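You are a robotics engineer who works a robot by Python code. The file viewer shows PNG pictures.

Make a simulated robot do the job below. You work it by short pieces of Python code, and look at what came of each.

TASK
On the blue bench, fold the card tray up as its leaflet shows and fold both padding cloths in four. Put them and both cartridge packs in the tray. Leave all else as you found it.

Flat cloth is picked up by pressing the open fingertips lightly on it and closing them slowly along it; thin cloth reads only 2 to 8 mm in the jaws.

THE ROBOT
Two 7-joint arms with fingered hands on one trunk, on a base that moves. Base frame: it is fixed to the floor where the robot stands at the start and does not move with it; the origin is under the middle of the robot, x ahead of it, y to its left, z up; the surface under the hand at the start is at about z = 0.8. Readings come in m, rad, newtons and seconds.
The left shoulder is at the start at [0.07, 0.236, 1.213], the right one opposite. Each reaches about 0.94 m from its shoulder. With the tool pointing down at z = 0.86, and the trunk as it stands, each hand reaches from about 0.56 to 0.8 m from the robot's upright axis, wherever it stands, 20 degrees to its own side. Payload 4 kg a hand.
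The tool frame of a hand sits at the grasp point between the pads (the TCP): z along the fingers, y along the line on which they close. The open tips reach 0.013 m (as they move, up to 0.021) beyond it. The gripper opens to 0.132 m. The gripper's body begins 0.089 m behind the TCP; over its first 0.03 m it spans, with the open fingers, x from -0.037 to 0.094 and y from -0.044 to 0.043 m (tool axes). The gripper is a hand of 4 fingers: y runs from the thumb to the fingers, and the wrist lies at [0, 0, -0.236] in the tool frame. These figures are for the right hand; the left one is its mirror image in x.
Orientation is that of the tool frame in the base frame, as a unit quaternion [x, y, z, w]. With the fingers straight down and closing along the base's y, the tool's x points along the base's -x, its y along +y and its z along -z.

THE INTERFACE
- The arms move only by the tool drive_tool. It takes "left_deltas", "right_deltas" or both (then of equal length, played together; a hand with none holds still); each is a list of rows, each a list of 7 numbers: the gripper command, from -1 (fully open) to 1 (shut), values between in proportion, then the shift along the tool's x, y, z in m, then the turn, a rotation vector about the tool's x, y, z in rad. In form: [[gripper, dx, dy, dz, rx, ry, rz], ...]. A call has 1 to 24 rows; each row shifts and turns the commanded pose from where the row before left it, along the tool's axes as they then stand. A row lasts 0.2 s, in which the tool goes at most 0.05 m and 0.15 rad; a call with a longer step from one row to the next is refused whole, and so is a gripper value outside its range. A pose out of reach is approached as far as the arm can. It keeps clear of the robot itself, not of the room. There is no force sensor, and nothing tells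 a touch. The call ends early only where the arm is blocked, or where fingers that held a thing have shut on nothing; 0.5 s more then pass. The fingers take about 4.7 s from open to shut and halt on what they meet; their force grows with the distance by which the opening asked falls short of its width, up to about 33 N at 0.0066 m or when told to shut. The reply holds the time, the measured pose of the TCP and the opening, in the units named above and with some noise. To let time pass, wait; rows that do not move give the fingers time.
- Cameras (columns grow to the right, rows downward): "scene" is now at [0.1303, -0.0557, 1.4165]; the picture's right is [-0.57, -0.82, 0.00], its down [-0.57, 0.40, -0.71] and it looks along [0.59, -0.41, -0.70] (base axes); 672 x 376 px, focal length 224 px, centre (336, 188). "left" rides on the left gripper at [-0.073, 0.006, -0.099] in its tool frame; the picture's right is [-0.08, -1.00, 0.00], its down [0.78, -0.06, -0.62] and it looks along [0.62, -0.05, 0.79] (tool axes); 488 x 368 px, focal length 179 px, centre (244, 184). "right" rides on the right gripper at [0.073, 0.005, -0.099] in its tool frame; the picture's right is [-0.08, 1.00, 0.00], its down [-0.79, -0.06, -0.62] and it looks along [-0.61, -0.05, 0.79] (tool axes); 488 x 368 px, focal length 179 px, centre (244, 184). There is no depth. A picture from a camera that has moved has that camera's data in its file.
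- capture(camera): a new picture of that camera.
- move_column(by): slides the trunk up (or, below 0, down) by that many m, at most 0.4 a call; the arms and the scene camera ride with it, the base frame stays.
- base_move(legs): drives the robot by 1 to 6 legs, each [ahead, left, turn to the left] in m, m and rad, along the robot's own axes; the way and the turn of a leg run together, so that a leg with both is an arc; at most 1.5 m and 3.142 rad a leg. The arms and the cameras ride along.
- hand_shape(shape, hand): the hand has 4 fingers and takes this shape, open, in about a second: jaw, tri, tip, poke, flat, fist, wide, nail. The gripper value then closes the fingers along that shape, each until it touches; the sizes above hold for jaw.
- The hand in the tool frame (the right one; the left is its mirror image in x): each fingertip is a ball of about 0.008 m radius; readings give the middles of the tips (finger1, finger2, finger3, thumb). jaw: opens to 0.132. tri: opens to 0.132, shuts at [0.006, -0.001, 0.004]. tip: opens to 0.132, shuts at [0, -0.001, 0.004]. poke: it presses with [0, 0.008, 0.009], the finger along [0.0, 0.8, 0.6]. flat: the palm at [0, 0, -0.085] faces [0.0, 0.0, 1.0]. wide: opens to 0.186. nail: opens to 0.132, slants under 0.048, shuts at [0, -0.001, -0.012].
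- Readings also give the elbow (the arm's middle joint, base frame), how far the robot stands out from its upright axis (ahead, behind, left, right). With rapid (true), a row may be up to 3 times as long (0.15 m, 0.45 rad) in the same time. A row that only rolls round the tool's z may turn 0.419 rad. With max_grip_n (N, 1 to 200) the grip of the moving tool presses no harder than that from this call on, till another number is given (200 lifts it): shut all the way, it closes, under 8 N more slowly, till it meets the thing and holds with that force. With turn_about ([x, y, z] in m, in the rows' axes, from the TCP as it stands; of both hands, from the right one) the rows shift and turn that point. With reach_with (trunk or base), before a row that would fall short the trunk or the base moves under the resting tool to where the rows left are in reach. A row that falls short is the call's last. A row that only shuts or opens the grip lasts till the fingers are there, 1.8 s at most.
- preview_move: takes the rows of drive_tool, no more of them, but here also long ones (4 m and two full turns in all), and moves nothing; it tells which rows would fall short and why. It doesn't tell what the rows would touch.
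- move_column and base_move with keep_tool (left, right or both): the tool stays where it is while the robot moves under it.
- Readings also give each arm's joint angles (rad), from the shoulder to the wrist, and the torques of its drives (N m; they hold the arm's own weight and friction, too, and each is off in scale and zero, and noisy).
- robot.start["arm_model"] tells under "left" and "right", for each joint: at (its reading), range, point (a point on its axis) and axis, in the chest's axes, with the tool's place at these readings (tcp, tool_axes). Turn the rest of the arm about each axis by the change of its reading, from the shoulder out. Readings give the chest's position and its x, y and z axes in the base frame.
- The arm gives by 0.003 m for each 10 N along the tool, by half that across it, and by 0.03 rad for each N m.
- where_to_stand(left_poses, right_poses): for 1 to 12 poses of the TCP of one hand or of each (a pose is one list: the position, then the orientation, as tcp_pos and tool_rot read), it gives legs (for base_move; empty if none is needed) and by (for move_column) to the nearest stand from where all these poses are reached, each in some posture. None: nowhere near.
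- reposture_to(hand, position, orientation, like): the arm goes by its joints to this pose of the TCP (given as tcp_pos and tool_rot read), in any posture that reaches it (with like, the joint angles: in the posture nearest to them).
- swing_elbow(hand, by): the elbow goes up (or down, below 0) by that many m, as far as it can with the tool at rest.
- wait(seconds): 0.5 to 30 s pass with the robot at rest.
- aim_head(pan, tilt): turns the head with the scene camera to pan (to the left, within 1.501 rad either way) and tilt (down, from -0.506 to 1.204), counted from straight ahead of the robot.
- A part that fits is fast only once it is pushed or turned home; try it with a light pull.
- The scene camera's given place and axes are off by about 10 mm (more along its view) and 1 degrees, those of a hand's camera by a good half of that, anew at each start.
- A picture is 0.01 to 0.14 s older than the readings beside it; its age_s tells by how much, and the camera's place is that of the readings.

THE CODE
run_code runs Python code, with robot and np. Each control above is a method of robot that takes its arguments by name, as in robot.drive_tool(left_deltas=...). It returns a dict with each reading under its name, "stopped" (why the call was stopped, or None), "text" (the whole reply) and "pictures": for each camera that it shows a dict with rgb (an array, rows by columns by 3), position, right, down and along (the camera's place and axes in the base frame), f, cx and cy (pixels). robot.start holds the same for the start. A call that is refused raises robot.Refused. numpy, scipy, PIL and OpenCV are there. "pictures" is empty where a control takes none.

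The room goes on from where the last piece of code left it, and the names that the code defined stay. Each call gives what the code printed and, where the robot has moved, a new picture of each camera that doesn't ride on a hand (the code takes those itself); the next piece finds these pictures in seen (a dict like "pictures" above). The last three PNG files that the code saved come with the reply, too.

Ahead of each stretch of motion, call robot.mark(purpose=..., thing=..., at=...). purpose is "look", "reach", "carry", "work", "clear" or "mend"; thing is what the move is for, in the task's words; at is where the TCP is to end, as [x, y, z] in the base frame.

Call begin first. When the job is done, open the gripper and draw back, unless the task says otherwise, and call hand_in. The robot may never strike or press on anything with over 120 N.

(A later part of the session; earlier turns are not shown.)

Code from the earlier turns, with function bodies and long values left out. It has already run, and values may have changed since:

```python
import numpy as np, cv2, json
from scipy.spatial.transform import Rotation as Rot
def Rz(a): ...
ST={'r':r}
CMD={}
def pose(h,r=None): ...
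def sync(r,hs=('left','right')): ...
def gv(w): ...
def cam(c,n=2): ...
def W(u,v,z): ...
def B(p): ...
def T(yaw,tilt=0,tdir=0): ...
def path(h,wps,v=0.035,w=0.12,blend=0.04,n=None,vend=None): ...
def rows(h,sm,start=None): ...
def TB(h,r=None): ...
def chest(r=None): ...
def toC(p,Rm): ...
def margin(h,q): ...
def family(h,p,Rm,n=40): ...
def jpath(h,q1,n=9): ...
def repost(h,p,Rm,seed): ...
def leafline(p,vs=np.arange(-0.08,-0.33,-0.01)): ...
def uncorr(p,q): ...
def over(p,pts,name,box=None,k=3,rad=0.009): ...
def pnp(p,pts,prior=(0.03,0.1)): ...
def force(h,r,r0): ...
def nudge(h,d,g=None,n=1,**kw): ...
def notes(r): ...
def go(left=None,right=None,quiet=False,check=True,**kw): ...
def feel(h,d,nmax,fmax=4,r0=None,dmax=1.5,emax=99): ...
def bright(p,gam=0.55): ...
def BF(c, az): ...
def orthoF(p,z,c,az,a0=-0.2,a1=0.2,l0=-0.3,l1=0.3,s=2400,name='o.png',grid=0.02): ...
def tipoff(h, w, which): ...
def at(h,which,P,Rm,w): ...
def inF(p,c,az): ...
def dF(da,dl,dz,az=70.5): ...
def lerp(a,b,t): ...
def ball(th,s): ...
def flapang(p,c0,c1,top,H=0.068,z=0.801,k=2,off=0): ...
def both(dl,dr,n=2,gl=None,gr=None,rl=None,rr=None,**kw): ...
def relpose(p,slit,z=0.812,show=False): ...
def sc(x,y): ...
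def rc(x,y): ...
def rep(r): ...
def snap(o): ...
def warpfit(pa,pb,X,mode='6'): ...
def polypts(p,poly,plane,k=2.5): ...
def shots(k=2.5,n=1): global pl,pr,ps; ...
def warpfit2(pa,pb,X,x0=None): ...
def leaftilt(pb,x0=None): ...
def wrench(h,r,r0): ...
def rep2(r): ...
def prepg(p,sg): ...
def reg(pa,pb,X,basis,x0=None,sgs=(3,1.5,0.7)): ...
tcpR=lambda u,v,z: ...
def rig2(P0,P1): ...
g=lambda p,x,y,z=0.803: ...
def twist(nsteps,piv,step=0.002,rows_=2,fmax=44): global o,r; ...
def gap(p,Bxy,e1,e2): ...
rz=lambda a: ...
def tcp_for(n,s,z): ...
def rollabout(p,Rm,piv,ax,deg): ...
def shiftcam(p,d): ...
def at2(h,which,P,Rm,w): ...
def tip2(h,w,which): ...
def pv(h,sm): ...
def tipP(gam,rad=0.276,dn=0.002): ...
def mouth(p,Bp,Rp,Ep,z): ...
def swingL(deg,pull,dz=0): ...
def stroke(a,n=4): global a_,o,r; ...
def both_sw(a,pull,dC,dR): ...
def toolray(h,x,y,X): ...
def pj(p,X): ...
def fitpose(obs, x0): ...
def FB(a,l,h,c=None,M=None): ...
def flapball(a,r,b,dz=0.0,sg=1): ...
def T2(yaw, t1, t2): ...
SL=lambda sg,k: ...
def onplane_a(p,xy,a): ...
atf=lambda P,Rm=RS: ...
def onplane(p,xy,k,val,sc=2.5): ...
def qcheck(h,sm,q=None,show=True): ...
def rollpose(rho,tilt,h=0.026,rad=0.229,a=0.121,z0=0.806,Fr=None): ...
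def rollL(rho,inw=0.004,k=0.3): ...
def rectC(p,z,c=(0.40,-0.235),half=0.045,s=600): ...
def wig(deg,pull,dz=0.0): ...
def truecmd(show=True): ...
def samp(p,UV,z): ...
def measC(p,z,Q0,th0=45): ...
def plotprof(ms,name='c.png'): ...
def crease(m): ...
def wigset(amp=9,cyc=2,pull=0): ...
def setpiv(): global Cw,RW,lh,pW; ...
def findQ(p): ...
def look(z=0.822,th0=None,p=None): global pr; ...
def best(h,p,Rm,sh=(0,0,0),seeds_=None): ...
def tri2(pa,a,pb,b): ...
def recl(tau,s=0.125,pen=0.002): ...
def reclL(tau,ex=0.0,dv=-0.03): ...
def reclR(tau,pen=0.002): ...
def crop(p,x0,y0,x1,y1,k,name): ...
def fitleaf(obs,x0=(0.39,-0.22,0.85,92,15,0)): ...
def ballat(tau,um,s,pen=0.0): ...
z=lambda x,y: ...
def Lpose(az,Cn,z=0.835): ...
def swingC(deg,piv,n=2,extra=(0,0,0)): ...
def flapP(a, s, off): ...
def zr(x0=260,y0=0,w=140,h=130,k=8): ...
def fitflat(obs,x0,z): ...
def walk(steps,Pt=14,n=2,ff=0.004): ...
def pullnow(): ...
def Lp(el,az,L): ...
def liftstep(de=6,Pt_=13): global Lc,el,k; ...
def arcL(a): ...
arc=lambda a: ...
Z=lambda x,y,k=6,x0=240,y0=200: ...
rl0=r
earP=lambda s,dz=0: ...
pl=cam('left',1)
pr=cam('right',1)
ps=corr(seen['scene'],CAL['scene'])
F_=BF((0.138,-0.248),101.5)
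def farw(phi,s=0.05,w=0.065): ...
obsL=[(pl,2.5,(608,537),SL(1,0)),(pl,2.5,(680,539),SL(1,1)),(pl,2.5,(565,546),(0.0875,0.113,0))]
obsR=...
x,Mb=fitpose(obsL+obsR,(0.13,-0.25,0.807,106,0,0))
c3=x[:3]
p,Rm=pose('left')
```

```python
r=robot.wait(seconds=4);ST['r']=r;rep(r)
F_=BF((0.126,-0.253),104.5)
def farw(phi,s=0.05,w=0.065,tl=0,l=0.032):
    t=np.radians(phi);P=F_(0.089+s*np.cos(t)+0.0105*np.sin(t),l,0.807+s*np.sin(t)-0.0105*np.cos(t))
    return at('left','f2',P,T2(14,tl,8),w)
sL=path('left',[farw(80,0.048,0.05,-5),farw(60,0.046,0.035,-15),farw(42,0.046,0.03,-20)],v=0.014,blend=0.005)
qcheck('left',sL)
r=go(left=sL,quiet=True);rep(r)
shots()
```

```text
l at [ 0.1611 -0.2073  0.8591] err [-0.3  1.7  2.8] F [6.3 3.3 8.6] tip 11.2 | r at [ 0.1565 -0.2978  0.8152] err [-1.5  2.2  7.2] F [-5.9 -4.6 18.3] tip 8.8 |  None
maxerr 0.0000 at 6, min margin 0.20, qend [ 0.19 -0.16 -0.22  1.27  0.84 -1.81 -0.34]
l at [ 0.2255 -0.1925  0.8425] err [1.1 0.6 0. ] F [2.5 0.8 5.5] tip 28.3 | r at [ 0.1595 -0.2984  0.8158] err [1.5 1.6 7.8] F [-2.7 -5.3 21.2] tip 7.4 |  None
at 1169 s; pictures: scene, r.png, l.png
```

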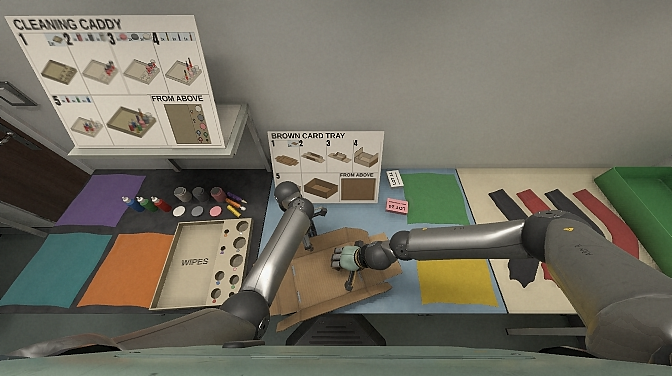

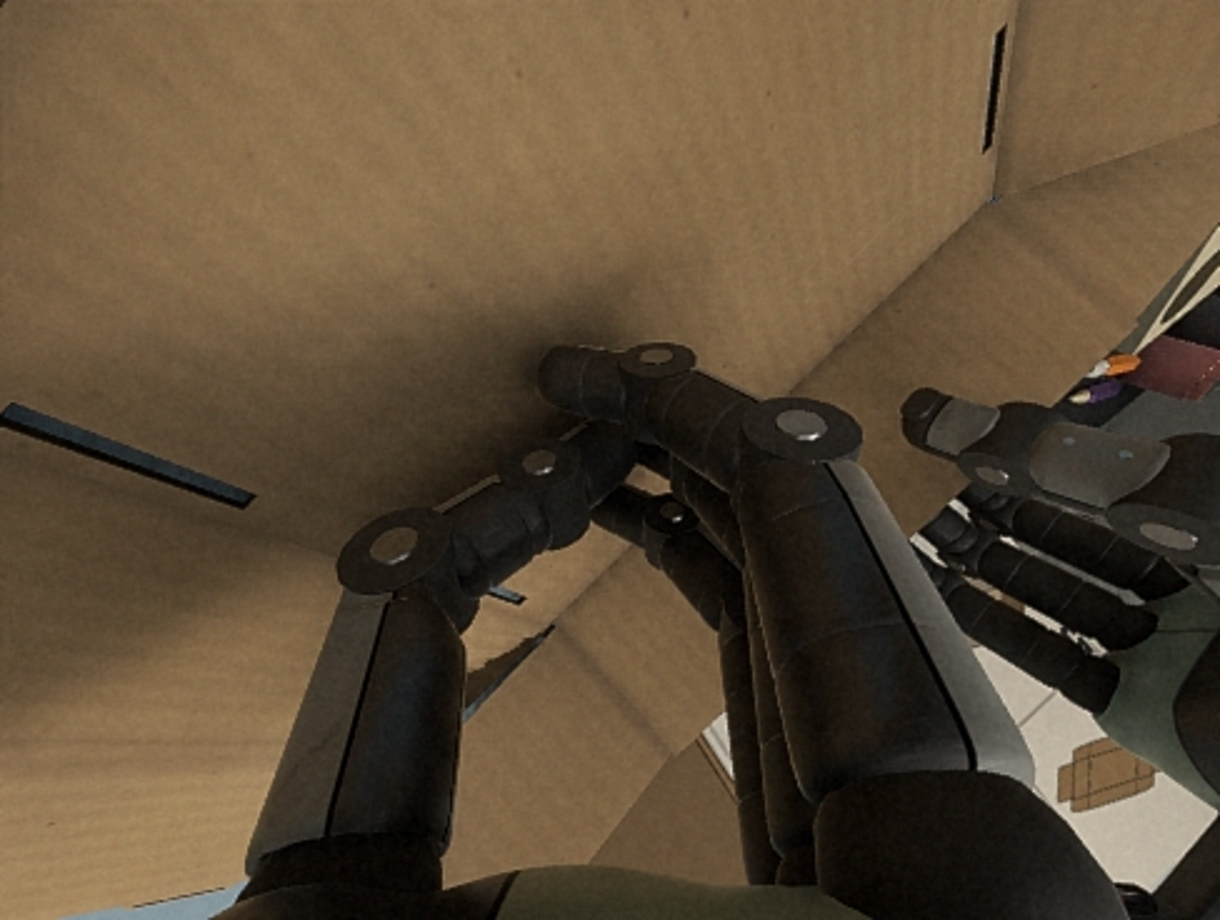

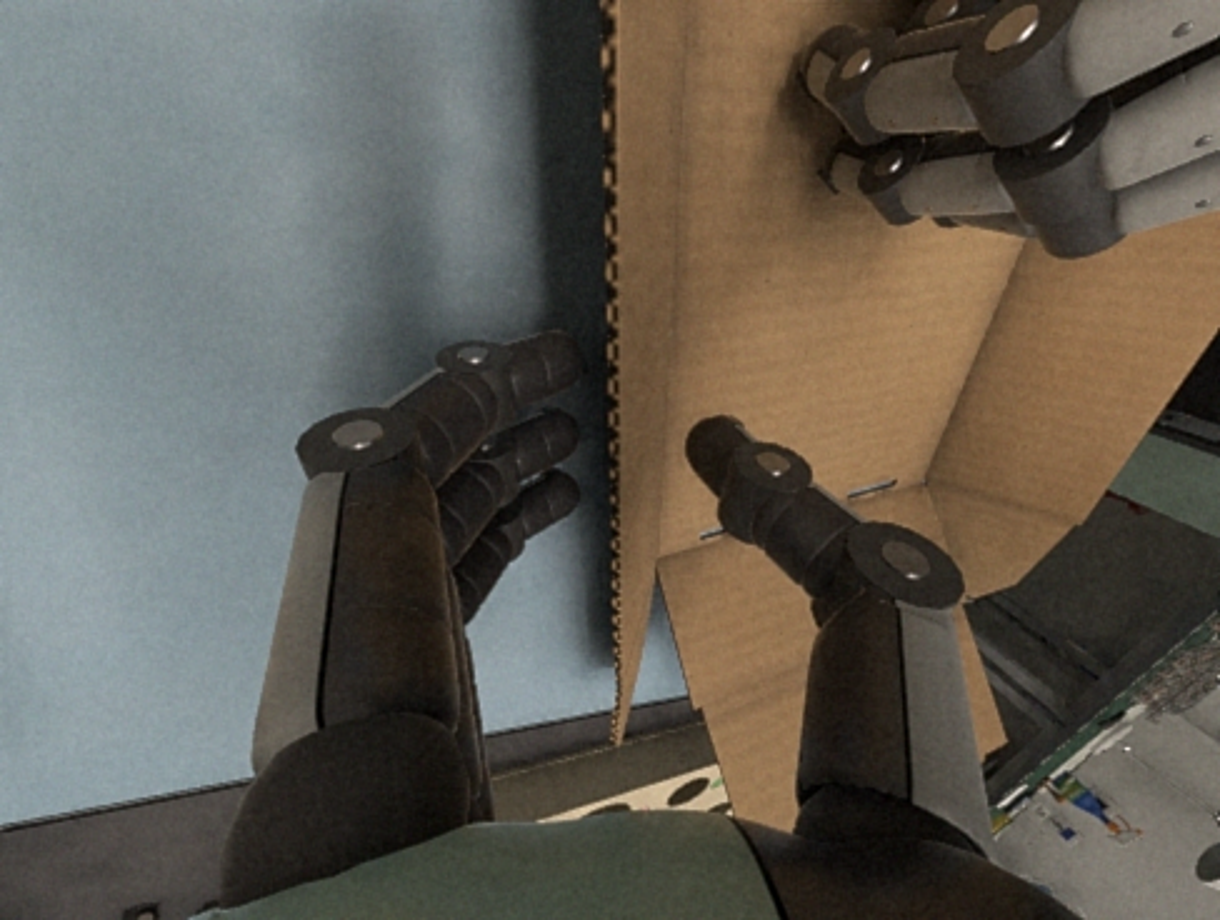

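```python
obsL=[(pl,2.5,(700,538),SL(1,0)),(pl,2.5,(848,496),SL(1,2)),(pl,2.5,(896,482),SL(1,3)),(pl,2.5,(657,562),(0.0875,0.113,0)),(pl,2.5,(925,483),(-0.0875,0.112,0))]
obsR=[(pr,2.5,(6,412),SL(-1,3)),(pr,2.5,(251,502),SL(-1,2)),(pr,2.5,(521,601),SL(-1,0)),(pr,2.5,(986,153),SL(1,0)),(pr,2.5,(1002,27),SL(1,1)),(pr,2.5,(553,625),(0.0875,-0.111,0))]
x,Mb=fitpose(obsL+obsR,(0.13,-0.25,0.807,106,0,0));c3=x[:3];xl=fitflat(obsL,x[[0,1,3]],0.807)
F_=BF(xl[:2],xl[2])
for ang in (40,45,50,55,60):
    t=np.radians(ang);print(ang,np.round(pj(pl,F_(0.089+0.066*np.cos(t),0.109,0.807+0.066*np.sin(t)))*2.5),np.round(pj(pl,F_(0.089+0.066*np.cos(t),0.0,0.807+0.066*np.sin(t)))*2.5))
print(Mb.T@(B(pose('left')[0])-c3))
```

```text
[  0.1222  -0.2579   0.8049 104.5521  -1.5533   0.4514] rms 1.51
flat [  0.1287  -0.2564 106.7177] rms 2.14
40 [555. 672.] [518. 359.]
45 [570. 680.] [540. 364.]
50 [585. 686.] [565. 367.]
55 [602. 691.] [592. 370.]
60 [619. 695.] [621. 372.]
[0.1174 0.0377 0.0341]
at 1169 s; pictures: none, as the robot has not moved
```

```python
Pp=F_(0.112,0.036,0.807+0.038);RW_=T2(16.7,-20,8)
robot.mark(purpose='carry',thing='card tray, back square on the bench',at=list(BF((0.19,-0.25),90)(0.112,0.036,0.846)))
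r=go(left=path('left',[(Pp,RW_,gv(0.006)),(Pp,RW_,1.0)]),quiet=True);print(r['left_gripper_width'])
F2=BF((0.19,-0.25),90.0)
S=Rot.from_rotvec([0,0,np.radians(90-106.7)]).as_matrix()
P2=F2(0.112,0.036,0.807+0.038)
p,Rm=CMD['right']
RPAD=T(85,28,75)
sR=path('right',[(p+[0,0,0.035],Rm,1.0),(W(0.14,-0.40,0.92),RPAD,1.0),(F2(-0.135,-0.20,0.90),RPAD,1.0)],v=0.03)
sL=[(Pp,RW_,1.0)]*2+path('left',[(P2,S@RW_,1.0)],n=8)
qcheck('right',sR+[(F2(-0.15,-0.165,0.845),RPAD,1.0)]);qcheck('left',sL)
r=go(left=sL,right=sR,quiet=True);rl0=r;r00=r;rep(r)
shots()
```

```text
0.001
maxerr 0.0001 at 11, min margin 0.34, qend [ 0.77  0.97 -2.07  2.02 -0.06 -0.48  0.49]
maxerr 0.0001 at 0, min margin 0.15, qend [ 0.5  -0.25 -0.13  0.81  0.72 -1.67 -0.46]
Traceback (most recent call last):
  File "code308", line 12, in <module>
    r=go(left=sL,right=sR,quiet=True);rl0=r;r00=r;rep(r)
  File "code30", line 9, in go
    raise RuntimeError('preview: '+pv['text'])
RuntimeError: preview: left hand would fall short: row 4, 5, 6, 7, 8, 9, 10 (row 4: the arm would meet the robot's body; short by 0.012 m and 0.052 rad; another posture of the arm reaches the last pose; with reach_with the robot looks for a place from which the rows are in reach)
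left fingertips at the last pose, as now bent (base frame): [[0.497, -0.077, 0.841], [0.499, -0.054, 0.838], [0.5, -0.031, 0.837], [0.486, -0.051, 0.846]]
right fingertips at the last pose, as now bent (base frame): [[0.188, -0.249, 0.896], [0.217, -0.233, 0.897], [0.233, -0.26, 0.898], [0.213, -0.243, 0.903]]
at 1172 s; pictures: scene
```

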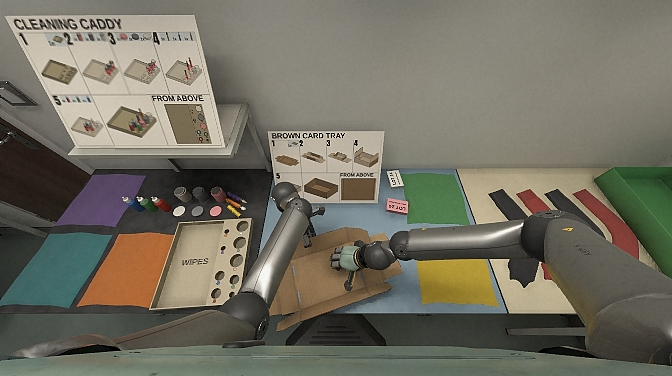

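```python
r=ST['r'];print(np.round(r['left_joint angles'],2),np.round(B(r['left_elbow']),3),np.round(robot.start['arm_model']['left']['range'],2))
for RR in (S@RW_,T2(0,-12,15),T2(0,-10,25),T2(0,-5,20)):
    sL=path('left',[(P2,RR,1.0)],n=8);print(pv('left',sL)[:120])
```

```text
[ 0.19 -0.14 -0.24  1.28  0.96 -1.83 -0.4 ] [-0.034 -0.107  1.127] [[-1.15  2.97]
 [-0.4   2.57]
 [-2.57  2.57]
 [ 0.03  2.51]
 [-1.47  1.47]
 [-2.01  2.01]
 [-3.    3.  ]]
left hand would fall short: row 2, 3, 4, 5, 6, 7, 8 (row 2: the arm would meet the robot's body; short by 0.012 m and 0.
left hand would fall short: row 1, 2, 3, 4, 5, 6, 7, 8 (row 1: the arm would meet the robot's body; short by 0.004 m and
left hand would fall short: row 1, 2, 3, 4, 5, 6, 7, 8 (row 1: the arm would meet the robot's body; short by 0.005 m and
left hand would fall short: row 1, 2, 3, 4, 5, 6, 7, 8 (row 1: the arm would meet the robot's body; short by 0.004 m and
at 1173 s; pictures: scene
```

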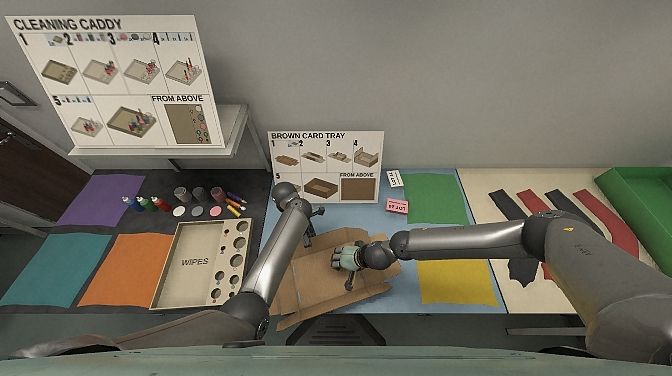

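```python
o=family('left',*CMD['left'])
print('target');o=family('left',P2,T2(0,-15,12))
```

```text
[ 0.11 -0.2  -0.05  1.38  0.29 -1.79  0.1 ] m 0.20 elbow B [-0.06 -0.12  1.12]
   [ 0.15 -0.17 -0.16  1.33  0.68 -1.8  -0.19] m 0.21 elbow B [-0.05 -0.11  1.12]
   [ 0.12 -0.26  0.15  1.37 -0.32 -1.79  0.54] m 0.14 elbow B [-0.06 -0.13  1.13]
   [ 0.23 -0.14 -0.29  1.21  1.15 -1.84 -0.55] m 0.16 elbow B [-0.02 -0.11  1.13]
   [ 0.16 -0.29  0.28  1.32 -0.71 -1.8   0.83] m 0.11 elbow B [-0.05 -0.14  1.13]
   [ 0.3  -0.12 -0.36  1.11  1.41 -1.89 -0.76] m 0.06 elbow B [-0.   -0.1   1.14]
   [ 0.25 -0.31  0.44  1.2  -1.17 -1.85  1.18] m 0.09 elbow B [-0.02 -0.14  1.14]
   [ 0.7   0.36 -1.06  1.1  -1.42 -0.4   2.37] m 0.04 elbow B [0.1  0.05 1.21]
   [ 1.1   0.4  -1.87  1.25 -1.    0.11  2.71] m 0.29 elbow B [0.16 0.06 1.3 ]
   [ 1.23  0.35 -2.13  1.3  -0.81  0.23  2.86] m 0.15 elbow B [0.18 0.05 1.33]
target
   [ 0.34 -0.23  0.06  1.08 -0.15 -1.67  0.2 ] m 0.17 elbow B [ 0.01 -0.13  1.15]
   [ 0.36 -0.24 -0.05  1.05  0.43 -1.67 -0.27] m 0.16 elbow B [ 0.02 -0.13  1.15]
   [ 0.4  -0.2   0.16  0.97 -0.73 -1.65  0.7 ] m 0.20 elbow B [ 0.03 -0.11  1.16]
   [ 0.46 -0.16  0.17  0.87 -1.   -1.6   0.95] m 0.24 elbow B [ 0.05 -0.1   1.16]
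   [ 0.45 -0.28 -0.07  0.9   0.94 -1.62 -0.73] m 0.12 elbow B [ 0.05 -0.15  1.17]
   [ 0.51 -0.12  0.12  0.79 -1.15 -1.54  1.12] m 0.28 elbow B [ 0.07 -0.09  1.17]
   [ 0.52 -0.32 -0.    0.8   1.12 -1.55 -0.93] m 0.09 elbow B [ 0.06 -0.16  1.19]
   [ 0.83  0.11 -0.91  0.59 -1.38 -0.55  1.78] m 0.09 elbow B [ 0.14 -0.04  1.24]
   [ 0.9   0.13 -1.19  0.64 -1.34 -0.3   1.9 ] m 0.13 elbow B [ 0.15 -0.03  1.25]
   [ 1.05  0.16 -1.66  0.76 -1.18  0.09  2.14] m 0.28 elbow B [ 0.17 -0.02  1.28]
   [ 1.16  0.16 -1.98  0.87 -0.99  0.31  2.35] m 0.47 elbow B [ 0.19 -0.02  1.31]
at 1173 s; pictures: none, as the robot has not moved
```

```python
def tr(cu,cv,az_,t1,t2,mid=None):
    P=BF((cu,cv),az_)(0.112,0.036,0.845);RR=T2(az_-90,t1,t2)
    w_=([mid] if mid else [])+[(P,RR,1.0)]
    s=path('left',w_,n=8)
    t=robot.preview_move(left_deltas=rows('left',s))['text'].split('\n')[0];print(cu,cv,az_,t1,t2,'|',t[:110]);return s
tr(0.19,-0.22,90,-20,8);tr(0.19,-0.22,95,-20,8);tr(0.19,-0.25,106.7,-20,8);tr(0.19,-0.23,90,-20,-5);tr(0.19,-0.23,90,-5,0);tr(0.19,-0.23,90,0,-10);tr(0.19,-0.23,90,-28,8);tr(0.17,-0.23,90,-20,0);
```

```text
0.19 -0.22 90 -20 8 | left hand would fall short: row 2, 3, 4, 5, 6, 7, 8 (row 2: the arm would meet the robot's body; short by 0.01
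0.19 -0.22 95 -20 8 | left hand would fall short: row 4, 5, 6 (row 4: the arm would meet the robot's body; short by 0.01 m and 0.035
0.19 -0.25 106.7 -20 8 | left hand would fall short: row 2, 3, 4, 5, 6, 7, 8 (row 2: the arm would meet the robot's body; short by 0.00
0.19 -0.23 90 -20 -5 | every row is in reach
0.19 -0.23 90 -5 0 | left hand would fall short: row 3, 4, 5, 6, 7, 8 (row 3: the arm would meet the robot's body; short by 0.012 m
0.19 -0.23 90 0 -10 | every row is in reach
0.19 -0.23 90 -28 8 | left hand would fall short: row 2 (row 2: the arm would meet the robot's body; short by 0.012 m and 0.052 rad;
0.17 -0.23 90 -20 0 | every row is in reach
at 1173 s; pictures: scene
```

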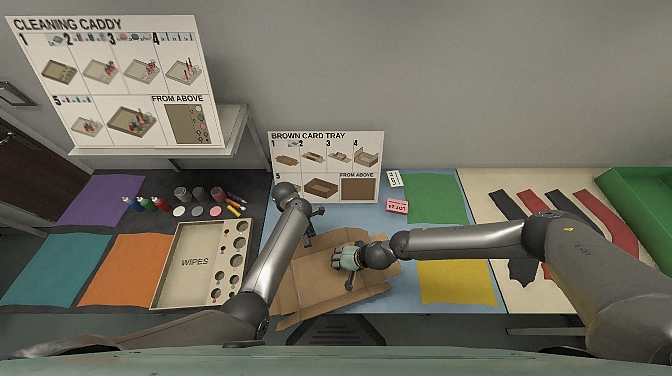

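```python
R_a=T2(16.7,-20,-5);F2=BF((0.188,-0.243),90.0);P2=F2(0.112,0.036,0.845)
sL=path('left',[(Pp,R_a,1.0)],n=3)
_c=CMD['left'];CMD['left']=sL[-1][:2]
sL+=[(Pp,R_a,1.0)]+path('left',[(P2,T2(0,-20,-5),1.0)],n=8);CMD['left']=_c
p,Rm=CMD['right']
sR=[(p,Rm,1.0)]*2+path('right',[(p+[0,0,0.035],Rm,1.0),(W(0.14,-0.39,0.92),RPAD,1.0),(F2(-0.135,-0.19,0.895),RPAD,1.0)],v=0.03)
print(pv('left',sL))
r=go(left=sL,right=sR,quiet=True,max_grip_n=10);rl0=r;r00=r;rep(r)
shots()
ps=cam('scene',1);crop(ps,240,200,420,320,6,'z2.png')
```

```text
left hand would fall short: row 10 (row 10: the arm would meet the robot's body; short by 0.007 m and 0.035 rad; another posture of the arm reaches the last pose; with reach_with the robot looks for a place from which the rows are in reach)
Traceback (most recent call last):
  File "code312", line 8, in <module>
    r=go(left=sL,right=sR,quiet=True,max_grip_n=10);rl0=r;r00=r;rep(r)
  File "code30", line 9, in go
    raise RuntimeError('preview: '+pv['text'])
RuntimeError: preview: left hand would fall short: row 10 (row 10: the arm would meet the robot's body; short by 0.007 m and 0.035 rad; another posture of the arm reaches the last pose; with reach_with the robot looks for a place from which the rows are in reach)
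left fingertips at the last pose, as now bent (base frame): [[0.495, -0.068, 0.836], [0.498, -0.045, 0.838], [0.501, -0.023, 0.842], [0.485, -0.044, 0.846]]
right fingertips at the last pose, as now bent (base frame): [[0.19, -0.229, 0.891], [0.217, -0.216, 0.892], [0.236, -0.233, 0.892], [0.213, -0.229, 0.894]]
at 1173 s; pictures: scene
```

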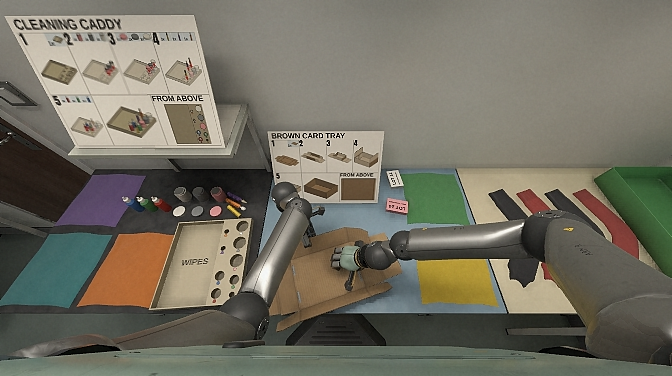

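```python
for t2_,cu,cv in ((-8,0.186,-0.24),(-10,0.183,-0.238),(-12,0.18,-0.235)):
    R_a=T2(16.7,-17,t2_);F2=BF((cu,cv),90.0);P2=F2(0.112,0.036,0.845)
    sL=path('left',[(Pp,R_a,1.0)],n=4)
    _c=CMD['left'];CMD['left']=sL[-1][:2]
    sL+=[(Pp,R_a,1.0)]+path('left',[(P2,T2(0,-17,t2_),1.0)],n=8);CMD['left']=_c
    t=pv('left',sL);print(t2_,t[:60])
    if t.startswith('every'):break
sR=[(p,Rm,1.0)]*3+path('right',[(p+[0,0,0.035],Rm,1.0),(W(0.14,-0.39,0.92),RPAD,1.0),(F2(-0.135,-0.19,0.895),RPAD,1.0)],v=0.03)
r=go(left=sL,right=sR,quiet=True,max_grip_n=10);rl0=r;r00=r;rep(r)
shots()
ps=cam('scene',1);crop(ps,240,200,420,320,6,'z2.png')
```

```text
-8 every row is in reach
l at [ 0.2989 -0.2037  0.8448] err [ 0.9  0.3 -0.2] F [0. 0. 0.] tip 0.0 | r at [ 0.0516 -0.4307  0.8937] err [ 0.6 -0.7 -1.3] F [0. 0. 0.] tip 0.0 |  None
at 1176 s; pictures: scene, r.png, l.png, z2.png
```

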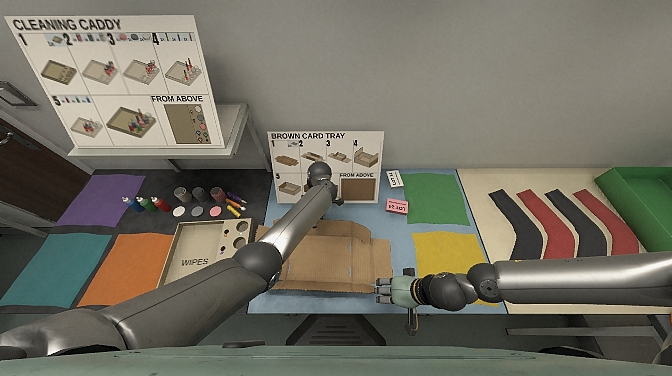

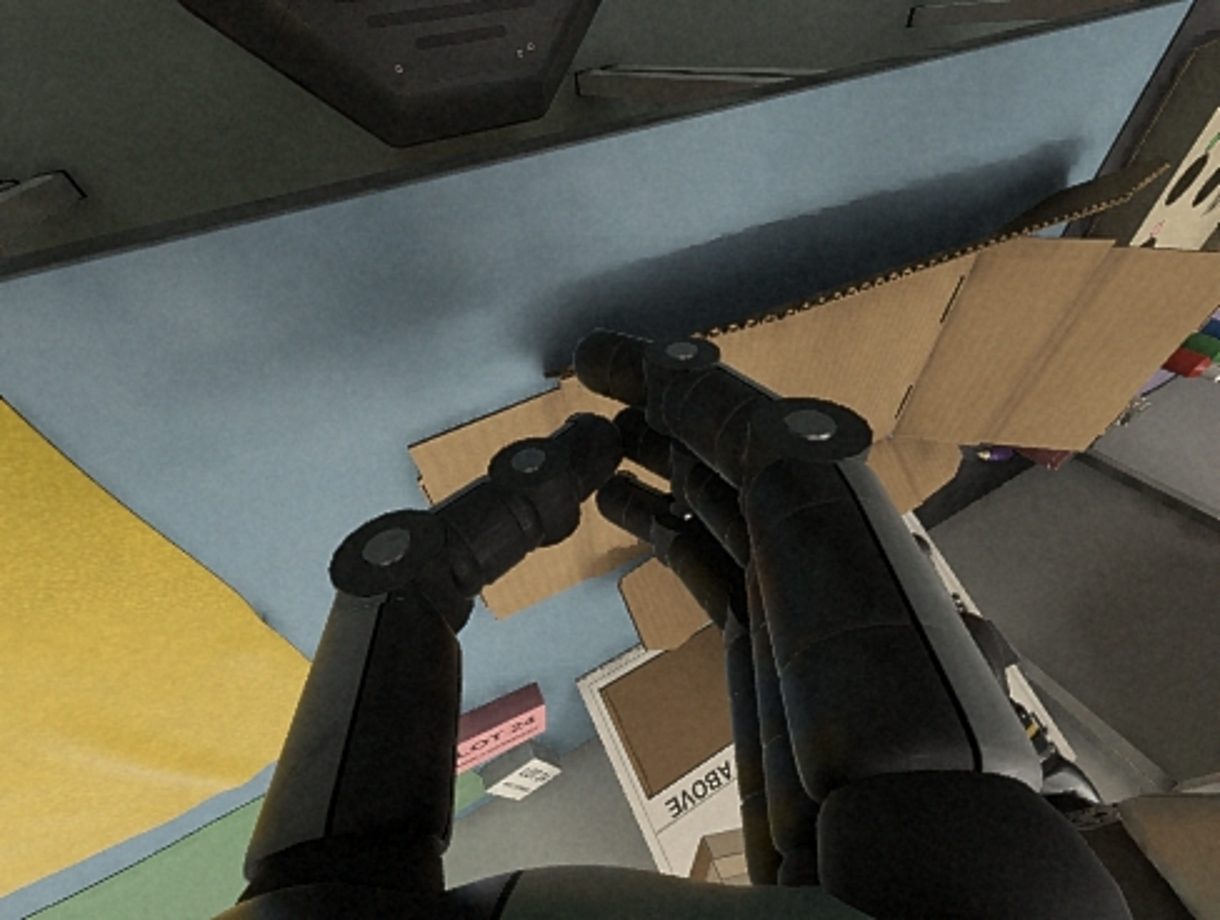

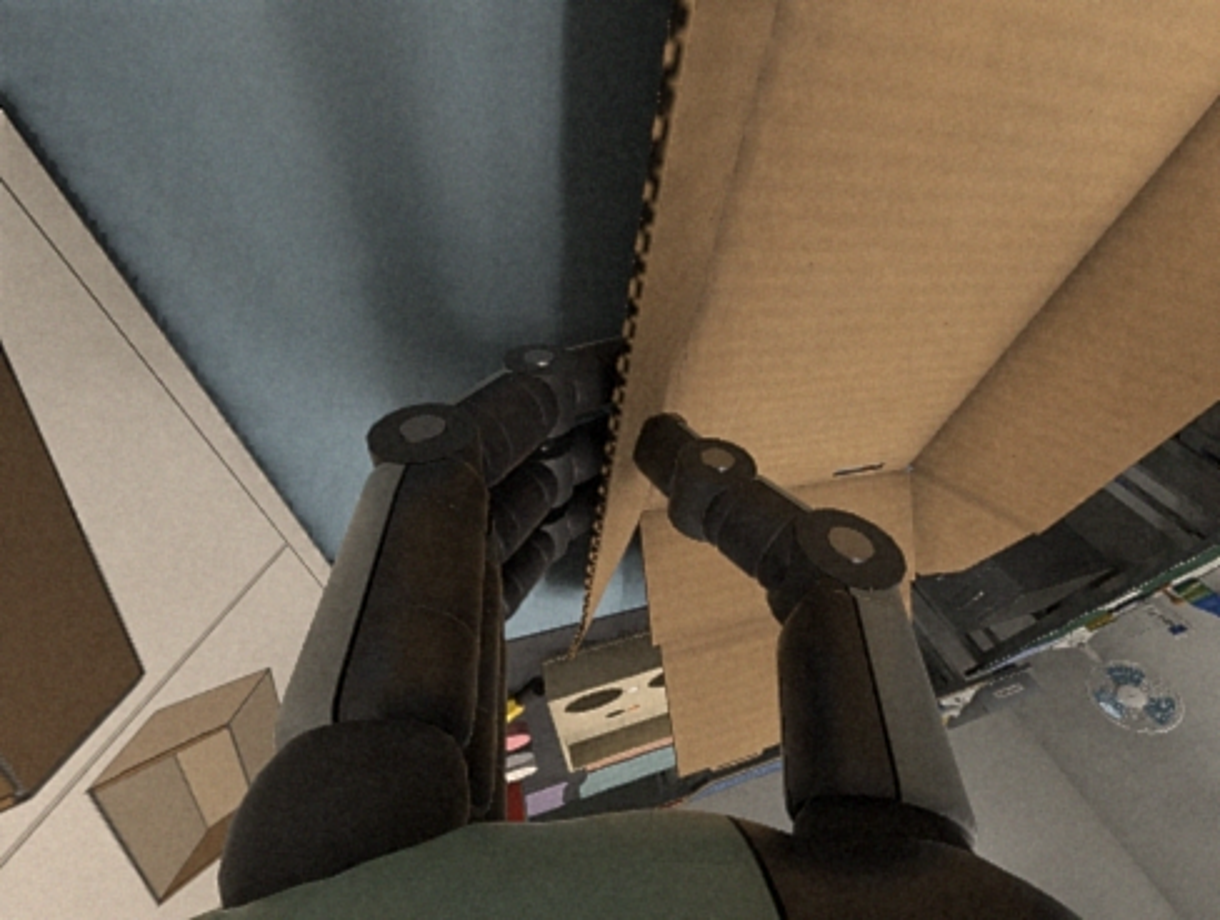

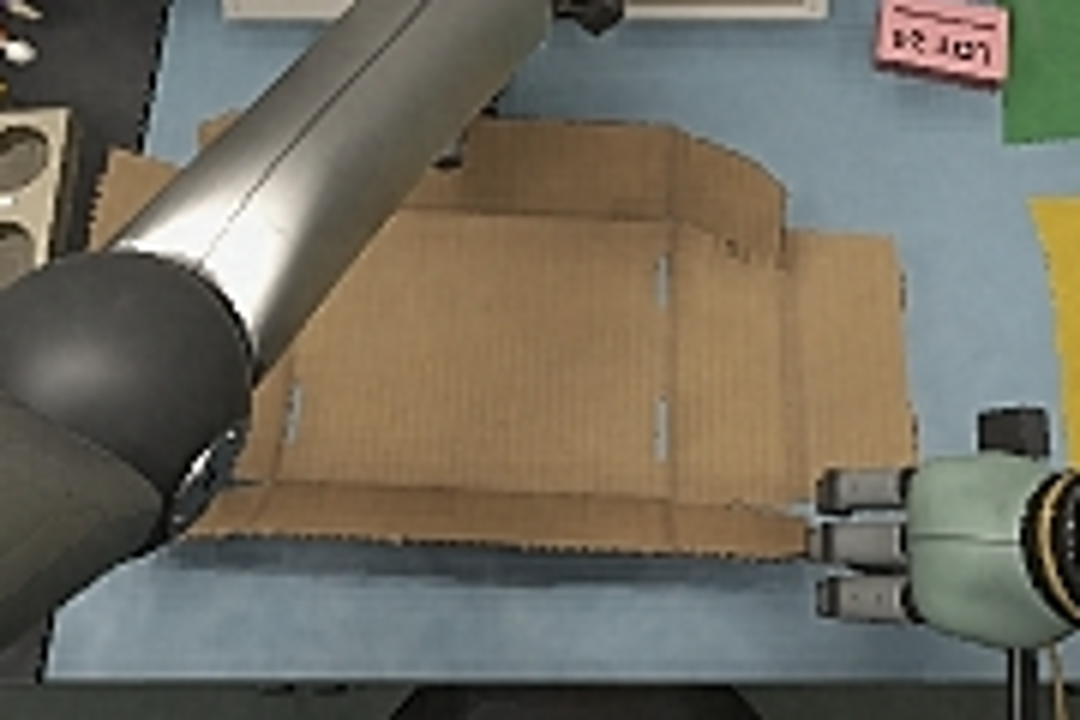

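```python
so=[(ps,6,Z(296,383),SL(1,2)),(ps,6,Z(288,444),SL(1,3)),(ps,6,Z(662,255),SL(-1,0)),(ps,6,Z(662,308),SL(-1,1)),(ps,6,Z(661,398),SL(-1,2)),(ps,6,Z(660,462),SL(-1,3))]
xf=fitflat(so,(0.18,-0.24,88),0.806);F_=BF(xf[:2]+[0.002,0],xf[2]);az=xf[2]
for ang in (50,55,60,65,70):
    t=np.radians(ang);print(ang,np.round(pj(ps,F_(-0.089-0.066*np.cos(t),0,0.806+0.066*np.sin(t)))*6-[1440,1200]),np.round(pj(pr,F_(-0.089-0.066*np.cos(t),0,0.806+0.066*np.sin(t)))*2.5))
RP_=lambda yw:T(yw+az-90,28,yw+az-90-10)
wp=[(F_(-0.165,-0.175,0.862),RP_(75),1.0),(F_(-0.15,-0.168,0.846),RP_(72),1.0),(F_(-0.105,-0.178,0.848),RP_(75),1.0),(F_(-0.06,-0.160,0.852),RP_(85),1.0),(F_(-0.04,-0.135,0.855),RP_(95),1.0),(F_(-0.036,-0.118,0.855),RP_(100),1.0)]
sR=path('right',wp,v=0.018,blend=0.015);print(len(sR));qcheck('right',sR);print(pv('right',sR))
```

```text
flat [ 0.1793 -0.2299 87.8351] rms 0.31
50 [457. 568.] [988. 194.]
55 [457. 557.] [992. 208.]
60 [457. 546.] [994. 222.]
65 [458. 535.] [994. 236.]
70 [458. 523.] [993. 250.]
15
maxerr 0.0001 at 14, min margin 0.35, qend [ 0.97  0.71 -1.97  1.82 -0.43 -0.31  0.64]
every row is in reach
at 1176 s; pictures: scene
```

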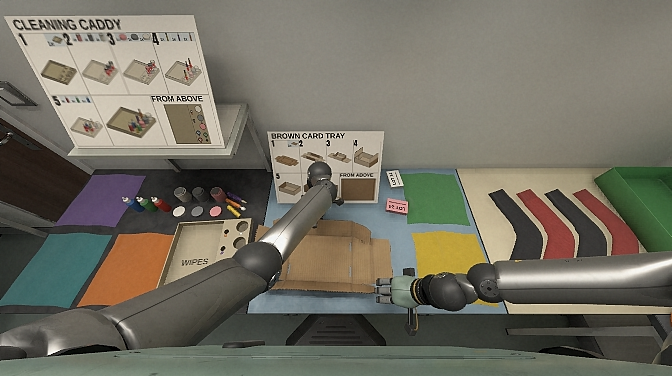

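```python
robot.mark(purpose='work',thing='near right ear of the card tray',at=list(sR[-1][0]))
r=go(left=[(*CMD['left'],1.0)],right=sR,quiet=True,max_grip_n=200);rep(r)
shots()
```

```text
l at [ 0.299  -0.2038  0.8448] err [ 1.   0.2 -0.2] F [0.8 0.  0.6] tip 1.8 | r at [ 0.141  -0.3464  0.8539] err [ 0.1  0.1 -1.1] F [-2.7 -0.8 -3.5] tip 2.9 |  None
at 1179 s; pictures: scene, r.png, l.png
```

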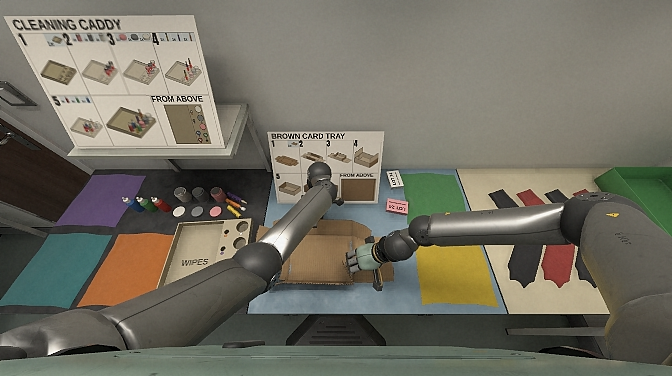

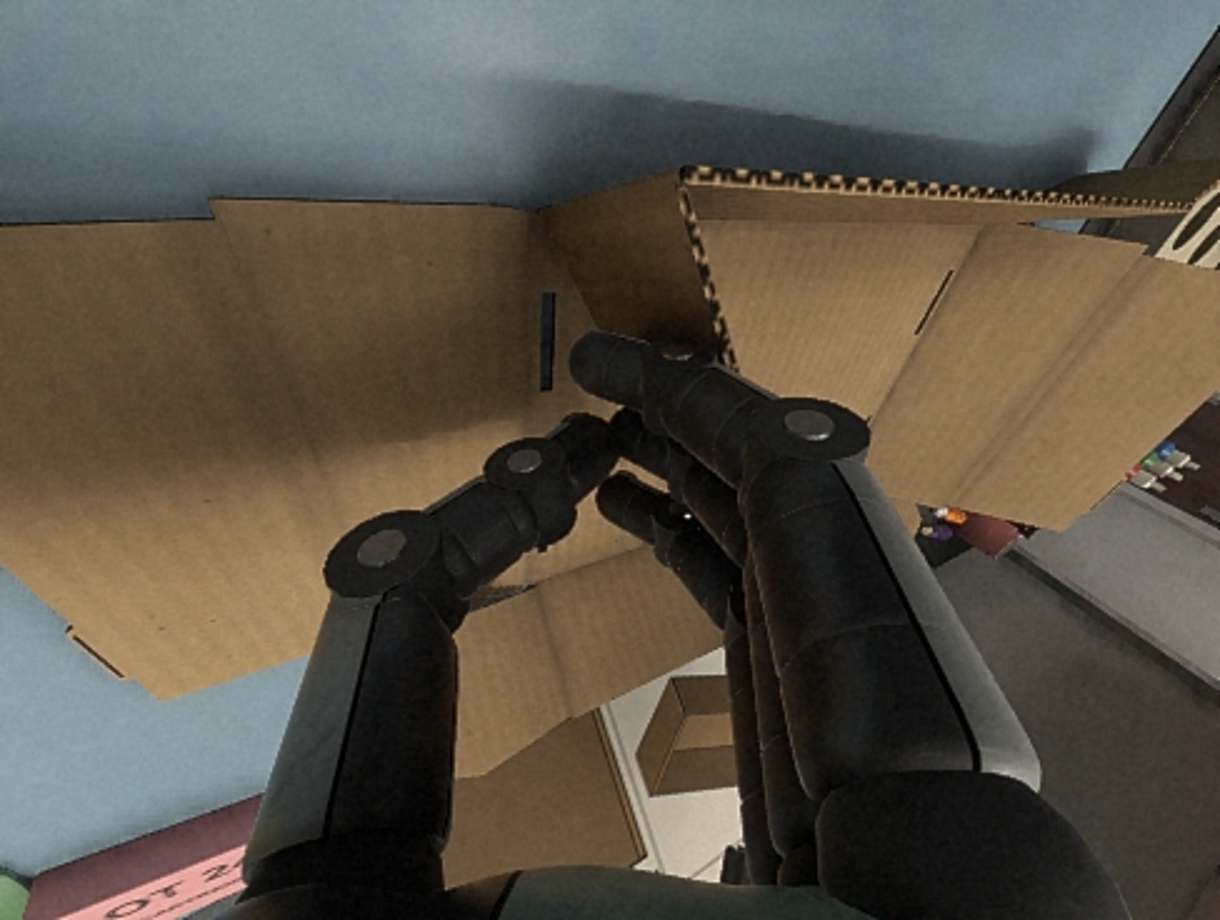

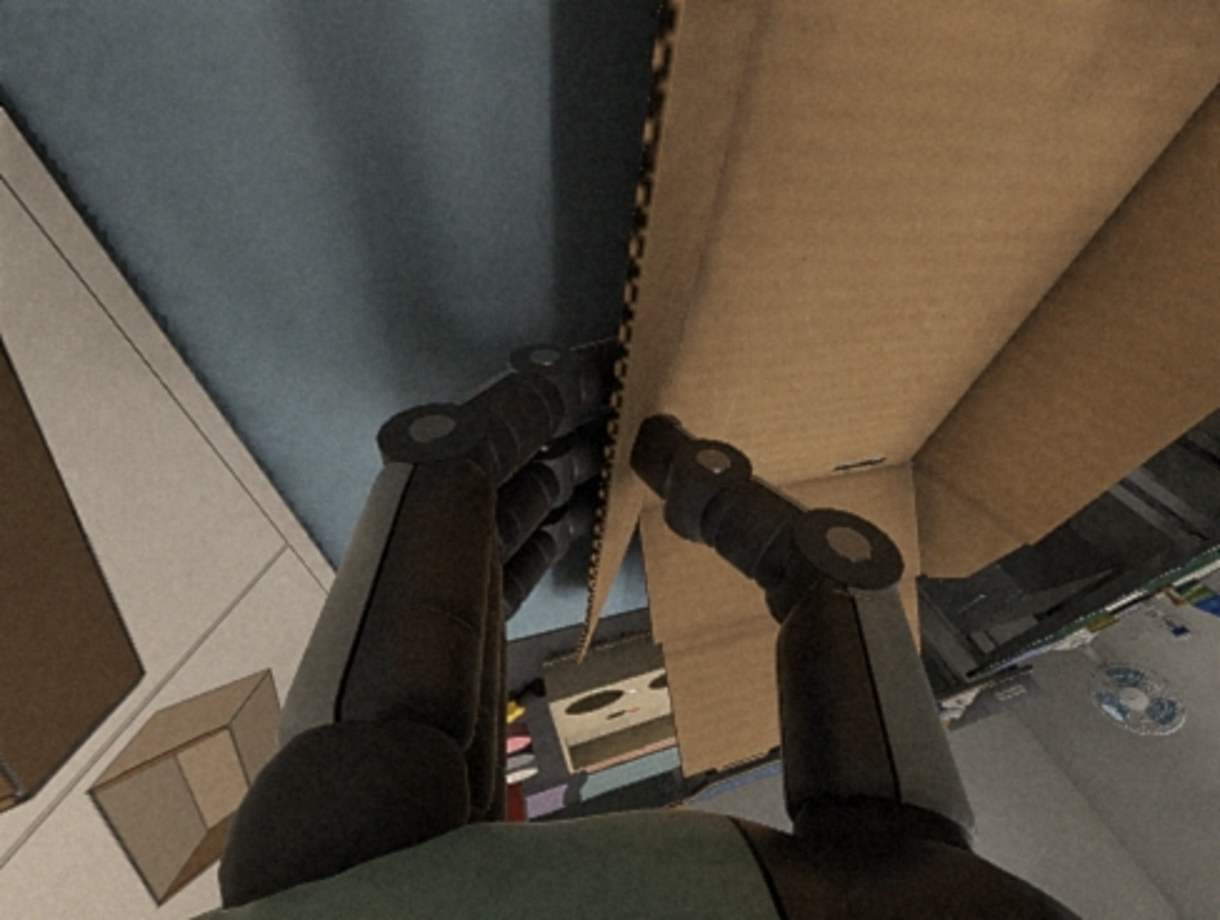

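```python
RHD=T(88,22,78);Ph=F_(0.005,-0.035,0.806+0.013)
sR=path('right',[(F_(0.016,-0.118,0.856),RP_(95),1.0),(F_(0.012,-0.05,0.845),RHD,1.0),(Ph+[0,0,0.003],RHD,1.0)],v=0.025,blend=0.02)
robot.mark(purpose='reach',thing='base of the card tray, to hold it down',at=list(Ph))
r=go(right=sR,quiet=True);rep(r)
r=nudge('right',(0,0,-0.006));rep(r)
RF=T2(az-90,6,0)
def FLp(h,w): return at('left','thumb',F_(0.0,0.158,0.806+0.008+h),RF,w)
p,Rm=CMD['left']
sL=path('left',[(p,Rm,gv(0.02)),(p-Rm[:,2]*0.045+[0,0,0.02],Rm,gv(0.05)),(FLp(0.125,0.132)[0],RF,-1.0)],v=0.035)
dn=[FLp(h,0.132) for h in (0.09,0.05,0.02,0.001)]+[FLp(0.001,w) for w in (0.1,0.07,0.04)]
print(len(sL));qcheck('left',sL+dn);print(pv('left',sL+dn))
```

```text
l at [ 0.2987 -0.2038  0.8447] err [ 0.7  0.2 -0.3] F [ 0.  -1.1  0.3] tip 1.8 | r at [ 0.1845 -0.2647  0.8206] err [-0.5  0.4 -1.4] F [-2.8 -1.7 -5.7] tip 1.3 |  None
l at [ 0.2985 -0.2037  0.8446] err [ 0.5  0.3 -0.4] F [-0.3 -0.9 -0.1] tip 1.8 | r at [ 0.1856 -0.2639  0.8171] err [0.6 1.2 1.1] F [-3.  -1.9  0.5] tip 1.9 |  None
26
maxerr 0.0002 at 25, min margin 0.04, qend [-0.13 -0.18 -0.05  1.64  0.86 -1.33 -0.88]
every row is in reach
at 1182 s; pictures: scene
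```

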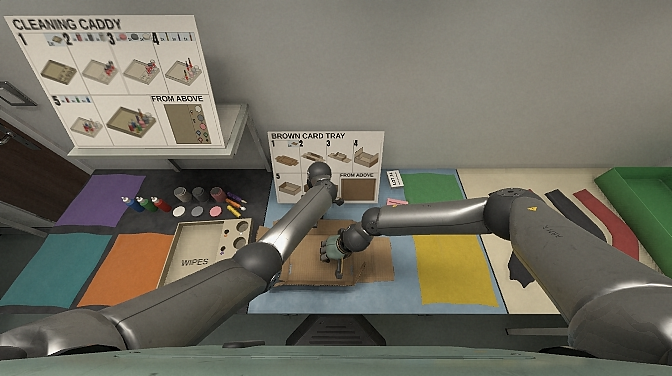

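```python
import inspect, time
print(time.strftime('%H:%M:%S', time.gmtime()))
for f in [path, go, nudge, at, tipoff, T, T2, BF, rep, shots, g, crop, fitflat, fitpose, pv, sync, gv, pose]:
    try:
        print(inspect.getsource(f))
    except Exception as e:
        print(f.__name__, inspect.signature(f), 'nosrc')
shots()
ps=cam('scene','s.png')
```

```text
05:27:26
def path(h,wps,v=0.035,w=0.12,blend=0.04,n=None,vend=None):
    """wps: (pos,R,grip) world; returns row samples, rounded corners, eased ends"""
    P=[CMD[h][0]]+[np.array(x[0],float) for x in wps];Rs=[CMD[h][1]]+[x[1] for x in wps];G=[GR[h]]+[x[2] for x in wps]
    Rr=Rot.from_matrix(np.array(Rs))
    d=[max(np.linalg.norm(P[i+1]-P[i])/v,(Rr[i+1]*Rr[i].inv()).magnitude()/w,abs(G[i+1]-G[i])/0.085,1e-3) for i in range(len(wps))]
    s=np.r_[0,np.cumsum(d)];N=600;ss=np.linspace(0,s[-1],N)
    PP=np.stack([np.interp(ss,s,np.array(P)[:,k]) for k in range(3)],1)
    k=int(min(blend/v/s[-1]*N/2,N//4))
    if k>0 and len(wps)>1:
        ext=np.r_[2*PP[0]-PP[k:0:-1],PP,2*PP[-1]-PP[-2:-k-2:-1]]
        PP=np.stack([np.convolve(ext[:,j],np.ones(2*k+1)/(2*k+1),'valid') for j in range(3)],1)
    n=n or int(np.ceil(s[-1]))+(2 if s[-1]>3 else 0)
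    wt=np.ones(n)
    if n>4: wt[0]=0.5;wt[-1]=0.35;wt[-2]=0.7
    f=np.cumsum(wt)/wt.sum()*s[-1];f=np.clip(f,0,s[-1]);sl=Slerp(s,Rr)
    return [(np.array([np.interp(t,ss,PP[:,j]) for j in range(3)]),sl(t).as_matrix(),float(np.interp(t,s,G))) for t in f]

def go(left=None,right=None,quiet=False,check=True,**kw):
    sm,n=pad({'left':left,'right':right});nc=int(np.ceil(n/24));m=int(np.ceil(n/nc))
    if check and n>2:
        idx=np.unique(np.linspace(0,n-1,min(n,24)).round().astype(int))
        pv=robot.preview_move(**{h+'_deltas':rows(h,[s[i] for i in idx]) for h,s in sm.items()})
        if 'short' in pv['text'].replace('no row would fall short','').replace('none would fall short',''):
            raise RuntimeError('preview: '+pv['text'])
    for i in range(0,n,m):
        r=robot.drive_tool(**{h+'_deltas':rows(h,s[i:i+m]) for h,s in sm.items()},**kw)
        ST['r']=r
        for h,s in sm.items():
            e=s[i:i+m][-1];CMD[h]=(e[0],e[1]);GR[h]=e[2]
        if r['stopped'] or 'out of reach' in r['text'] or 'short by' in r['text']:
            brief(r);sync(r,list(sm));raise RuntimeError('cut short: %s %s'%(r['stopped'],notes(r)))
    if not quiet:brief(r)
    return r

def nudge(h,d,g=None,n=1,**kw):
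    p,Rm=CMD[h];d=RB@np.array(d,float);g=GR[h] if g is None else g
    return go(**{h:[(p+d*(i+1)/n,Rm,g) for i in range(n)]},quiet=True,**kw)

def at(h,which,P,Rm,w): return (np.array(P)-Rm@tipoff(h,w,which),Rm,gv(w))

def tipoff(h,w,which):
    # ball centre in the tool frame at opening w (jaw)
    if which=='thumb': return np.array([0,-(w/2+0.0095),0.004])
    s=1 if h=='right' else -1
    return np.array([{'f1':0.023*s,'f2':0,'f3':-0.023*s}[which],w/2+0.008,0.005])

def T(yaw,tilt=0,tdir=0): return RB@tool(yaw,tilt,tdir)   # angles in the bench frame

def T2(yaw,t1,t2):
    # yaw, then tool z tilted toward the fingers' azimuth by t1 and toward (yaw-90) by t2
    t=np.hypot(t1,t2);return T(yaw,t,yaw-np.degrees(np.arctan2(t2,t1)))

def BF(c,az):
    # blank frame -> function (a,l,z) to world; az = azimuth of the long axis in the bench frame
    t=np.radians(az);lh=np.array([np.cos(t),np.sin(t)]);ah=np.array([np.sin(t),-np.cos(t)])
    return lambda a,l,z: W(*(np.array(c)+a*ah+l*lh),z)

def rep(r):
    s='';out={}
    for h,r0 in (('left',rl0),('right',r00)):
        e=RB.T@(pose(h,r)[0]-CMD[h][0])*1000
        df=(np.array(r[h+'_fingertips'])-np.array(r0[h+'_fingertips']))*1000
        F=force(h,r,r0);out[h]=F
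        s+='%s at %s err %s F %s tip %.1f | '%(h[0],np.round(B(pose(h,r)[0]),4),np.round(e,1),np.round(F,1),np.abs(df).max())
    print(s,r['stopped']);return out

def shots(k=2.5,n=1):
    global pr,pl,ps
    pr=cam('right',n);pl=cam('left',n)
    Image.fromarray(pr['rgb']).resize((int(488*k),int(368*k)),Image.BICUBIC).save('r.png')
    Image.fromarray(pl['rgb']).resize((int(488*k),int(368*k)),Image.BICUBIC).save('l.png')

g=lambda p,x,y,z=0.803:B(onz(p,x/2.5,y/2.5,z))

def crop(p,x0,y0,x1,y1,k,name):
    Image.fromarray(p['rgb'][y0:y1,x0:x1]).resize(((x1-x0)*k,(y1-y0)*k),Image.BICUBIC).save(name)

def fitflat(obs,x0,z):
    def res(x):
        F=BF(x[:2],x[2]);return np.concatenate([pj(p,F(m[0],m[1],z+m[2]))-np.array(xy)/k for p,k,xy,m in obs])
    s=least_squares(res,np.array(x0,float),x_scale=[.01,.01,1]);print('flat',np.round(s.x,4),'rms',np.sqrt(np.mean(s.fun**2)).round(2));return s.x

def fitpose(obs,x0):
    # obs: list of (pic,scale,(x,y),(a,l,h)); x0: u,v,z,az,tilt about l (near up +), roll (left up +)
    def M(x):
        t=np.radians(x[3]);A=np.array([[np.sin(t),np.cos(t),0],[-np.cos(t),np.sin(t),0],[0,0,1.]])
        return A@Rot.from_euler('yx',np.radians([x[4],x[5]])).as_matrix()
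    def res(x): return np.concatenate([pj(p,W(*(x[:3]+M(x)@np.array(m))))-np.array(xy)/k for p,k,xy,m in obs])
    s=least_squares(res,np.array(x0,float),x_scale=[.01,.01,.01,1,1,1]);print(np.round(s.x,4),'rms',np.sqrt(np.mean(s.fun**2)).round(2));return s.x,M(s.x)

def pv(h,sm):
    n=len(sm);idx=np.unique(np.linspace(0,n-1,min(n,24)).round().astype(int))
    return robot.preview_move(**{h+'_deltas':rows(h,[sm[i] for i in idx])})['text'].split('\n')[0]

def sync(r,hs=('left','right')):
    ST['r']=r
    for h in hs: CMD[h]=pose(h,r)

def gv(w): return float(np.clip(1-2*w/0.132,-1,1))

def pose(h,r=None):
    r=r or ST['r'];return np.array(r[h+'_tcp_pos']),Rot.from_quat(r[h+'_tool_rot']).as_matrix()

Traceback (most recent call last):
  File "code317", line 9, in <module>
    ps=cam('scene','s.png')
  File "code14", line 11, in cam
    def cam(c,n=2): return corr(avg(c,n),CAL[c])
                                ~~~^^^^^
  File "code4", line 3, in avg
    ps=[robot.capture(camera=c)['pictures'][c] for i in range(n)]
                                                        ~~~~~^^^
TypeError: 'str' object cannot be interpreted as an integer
at 1182 s; pictures: r.png, l.png
```

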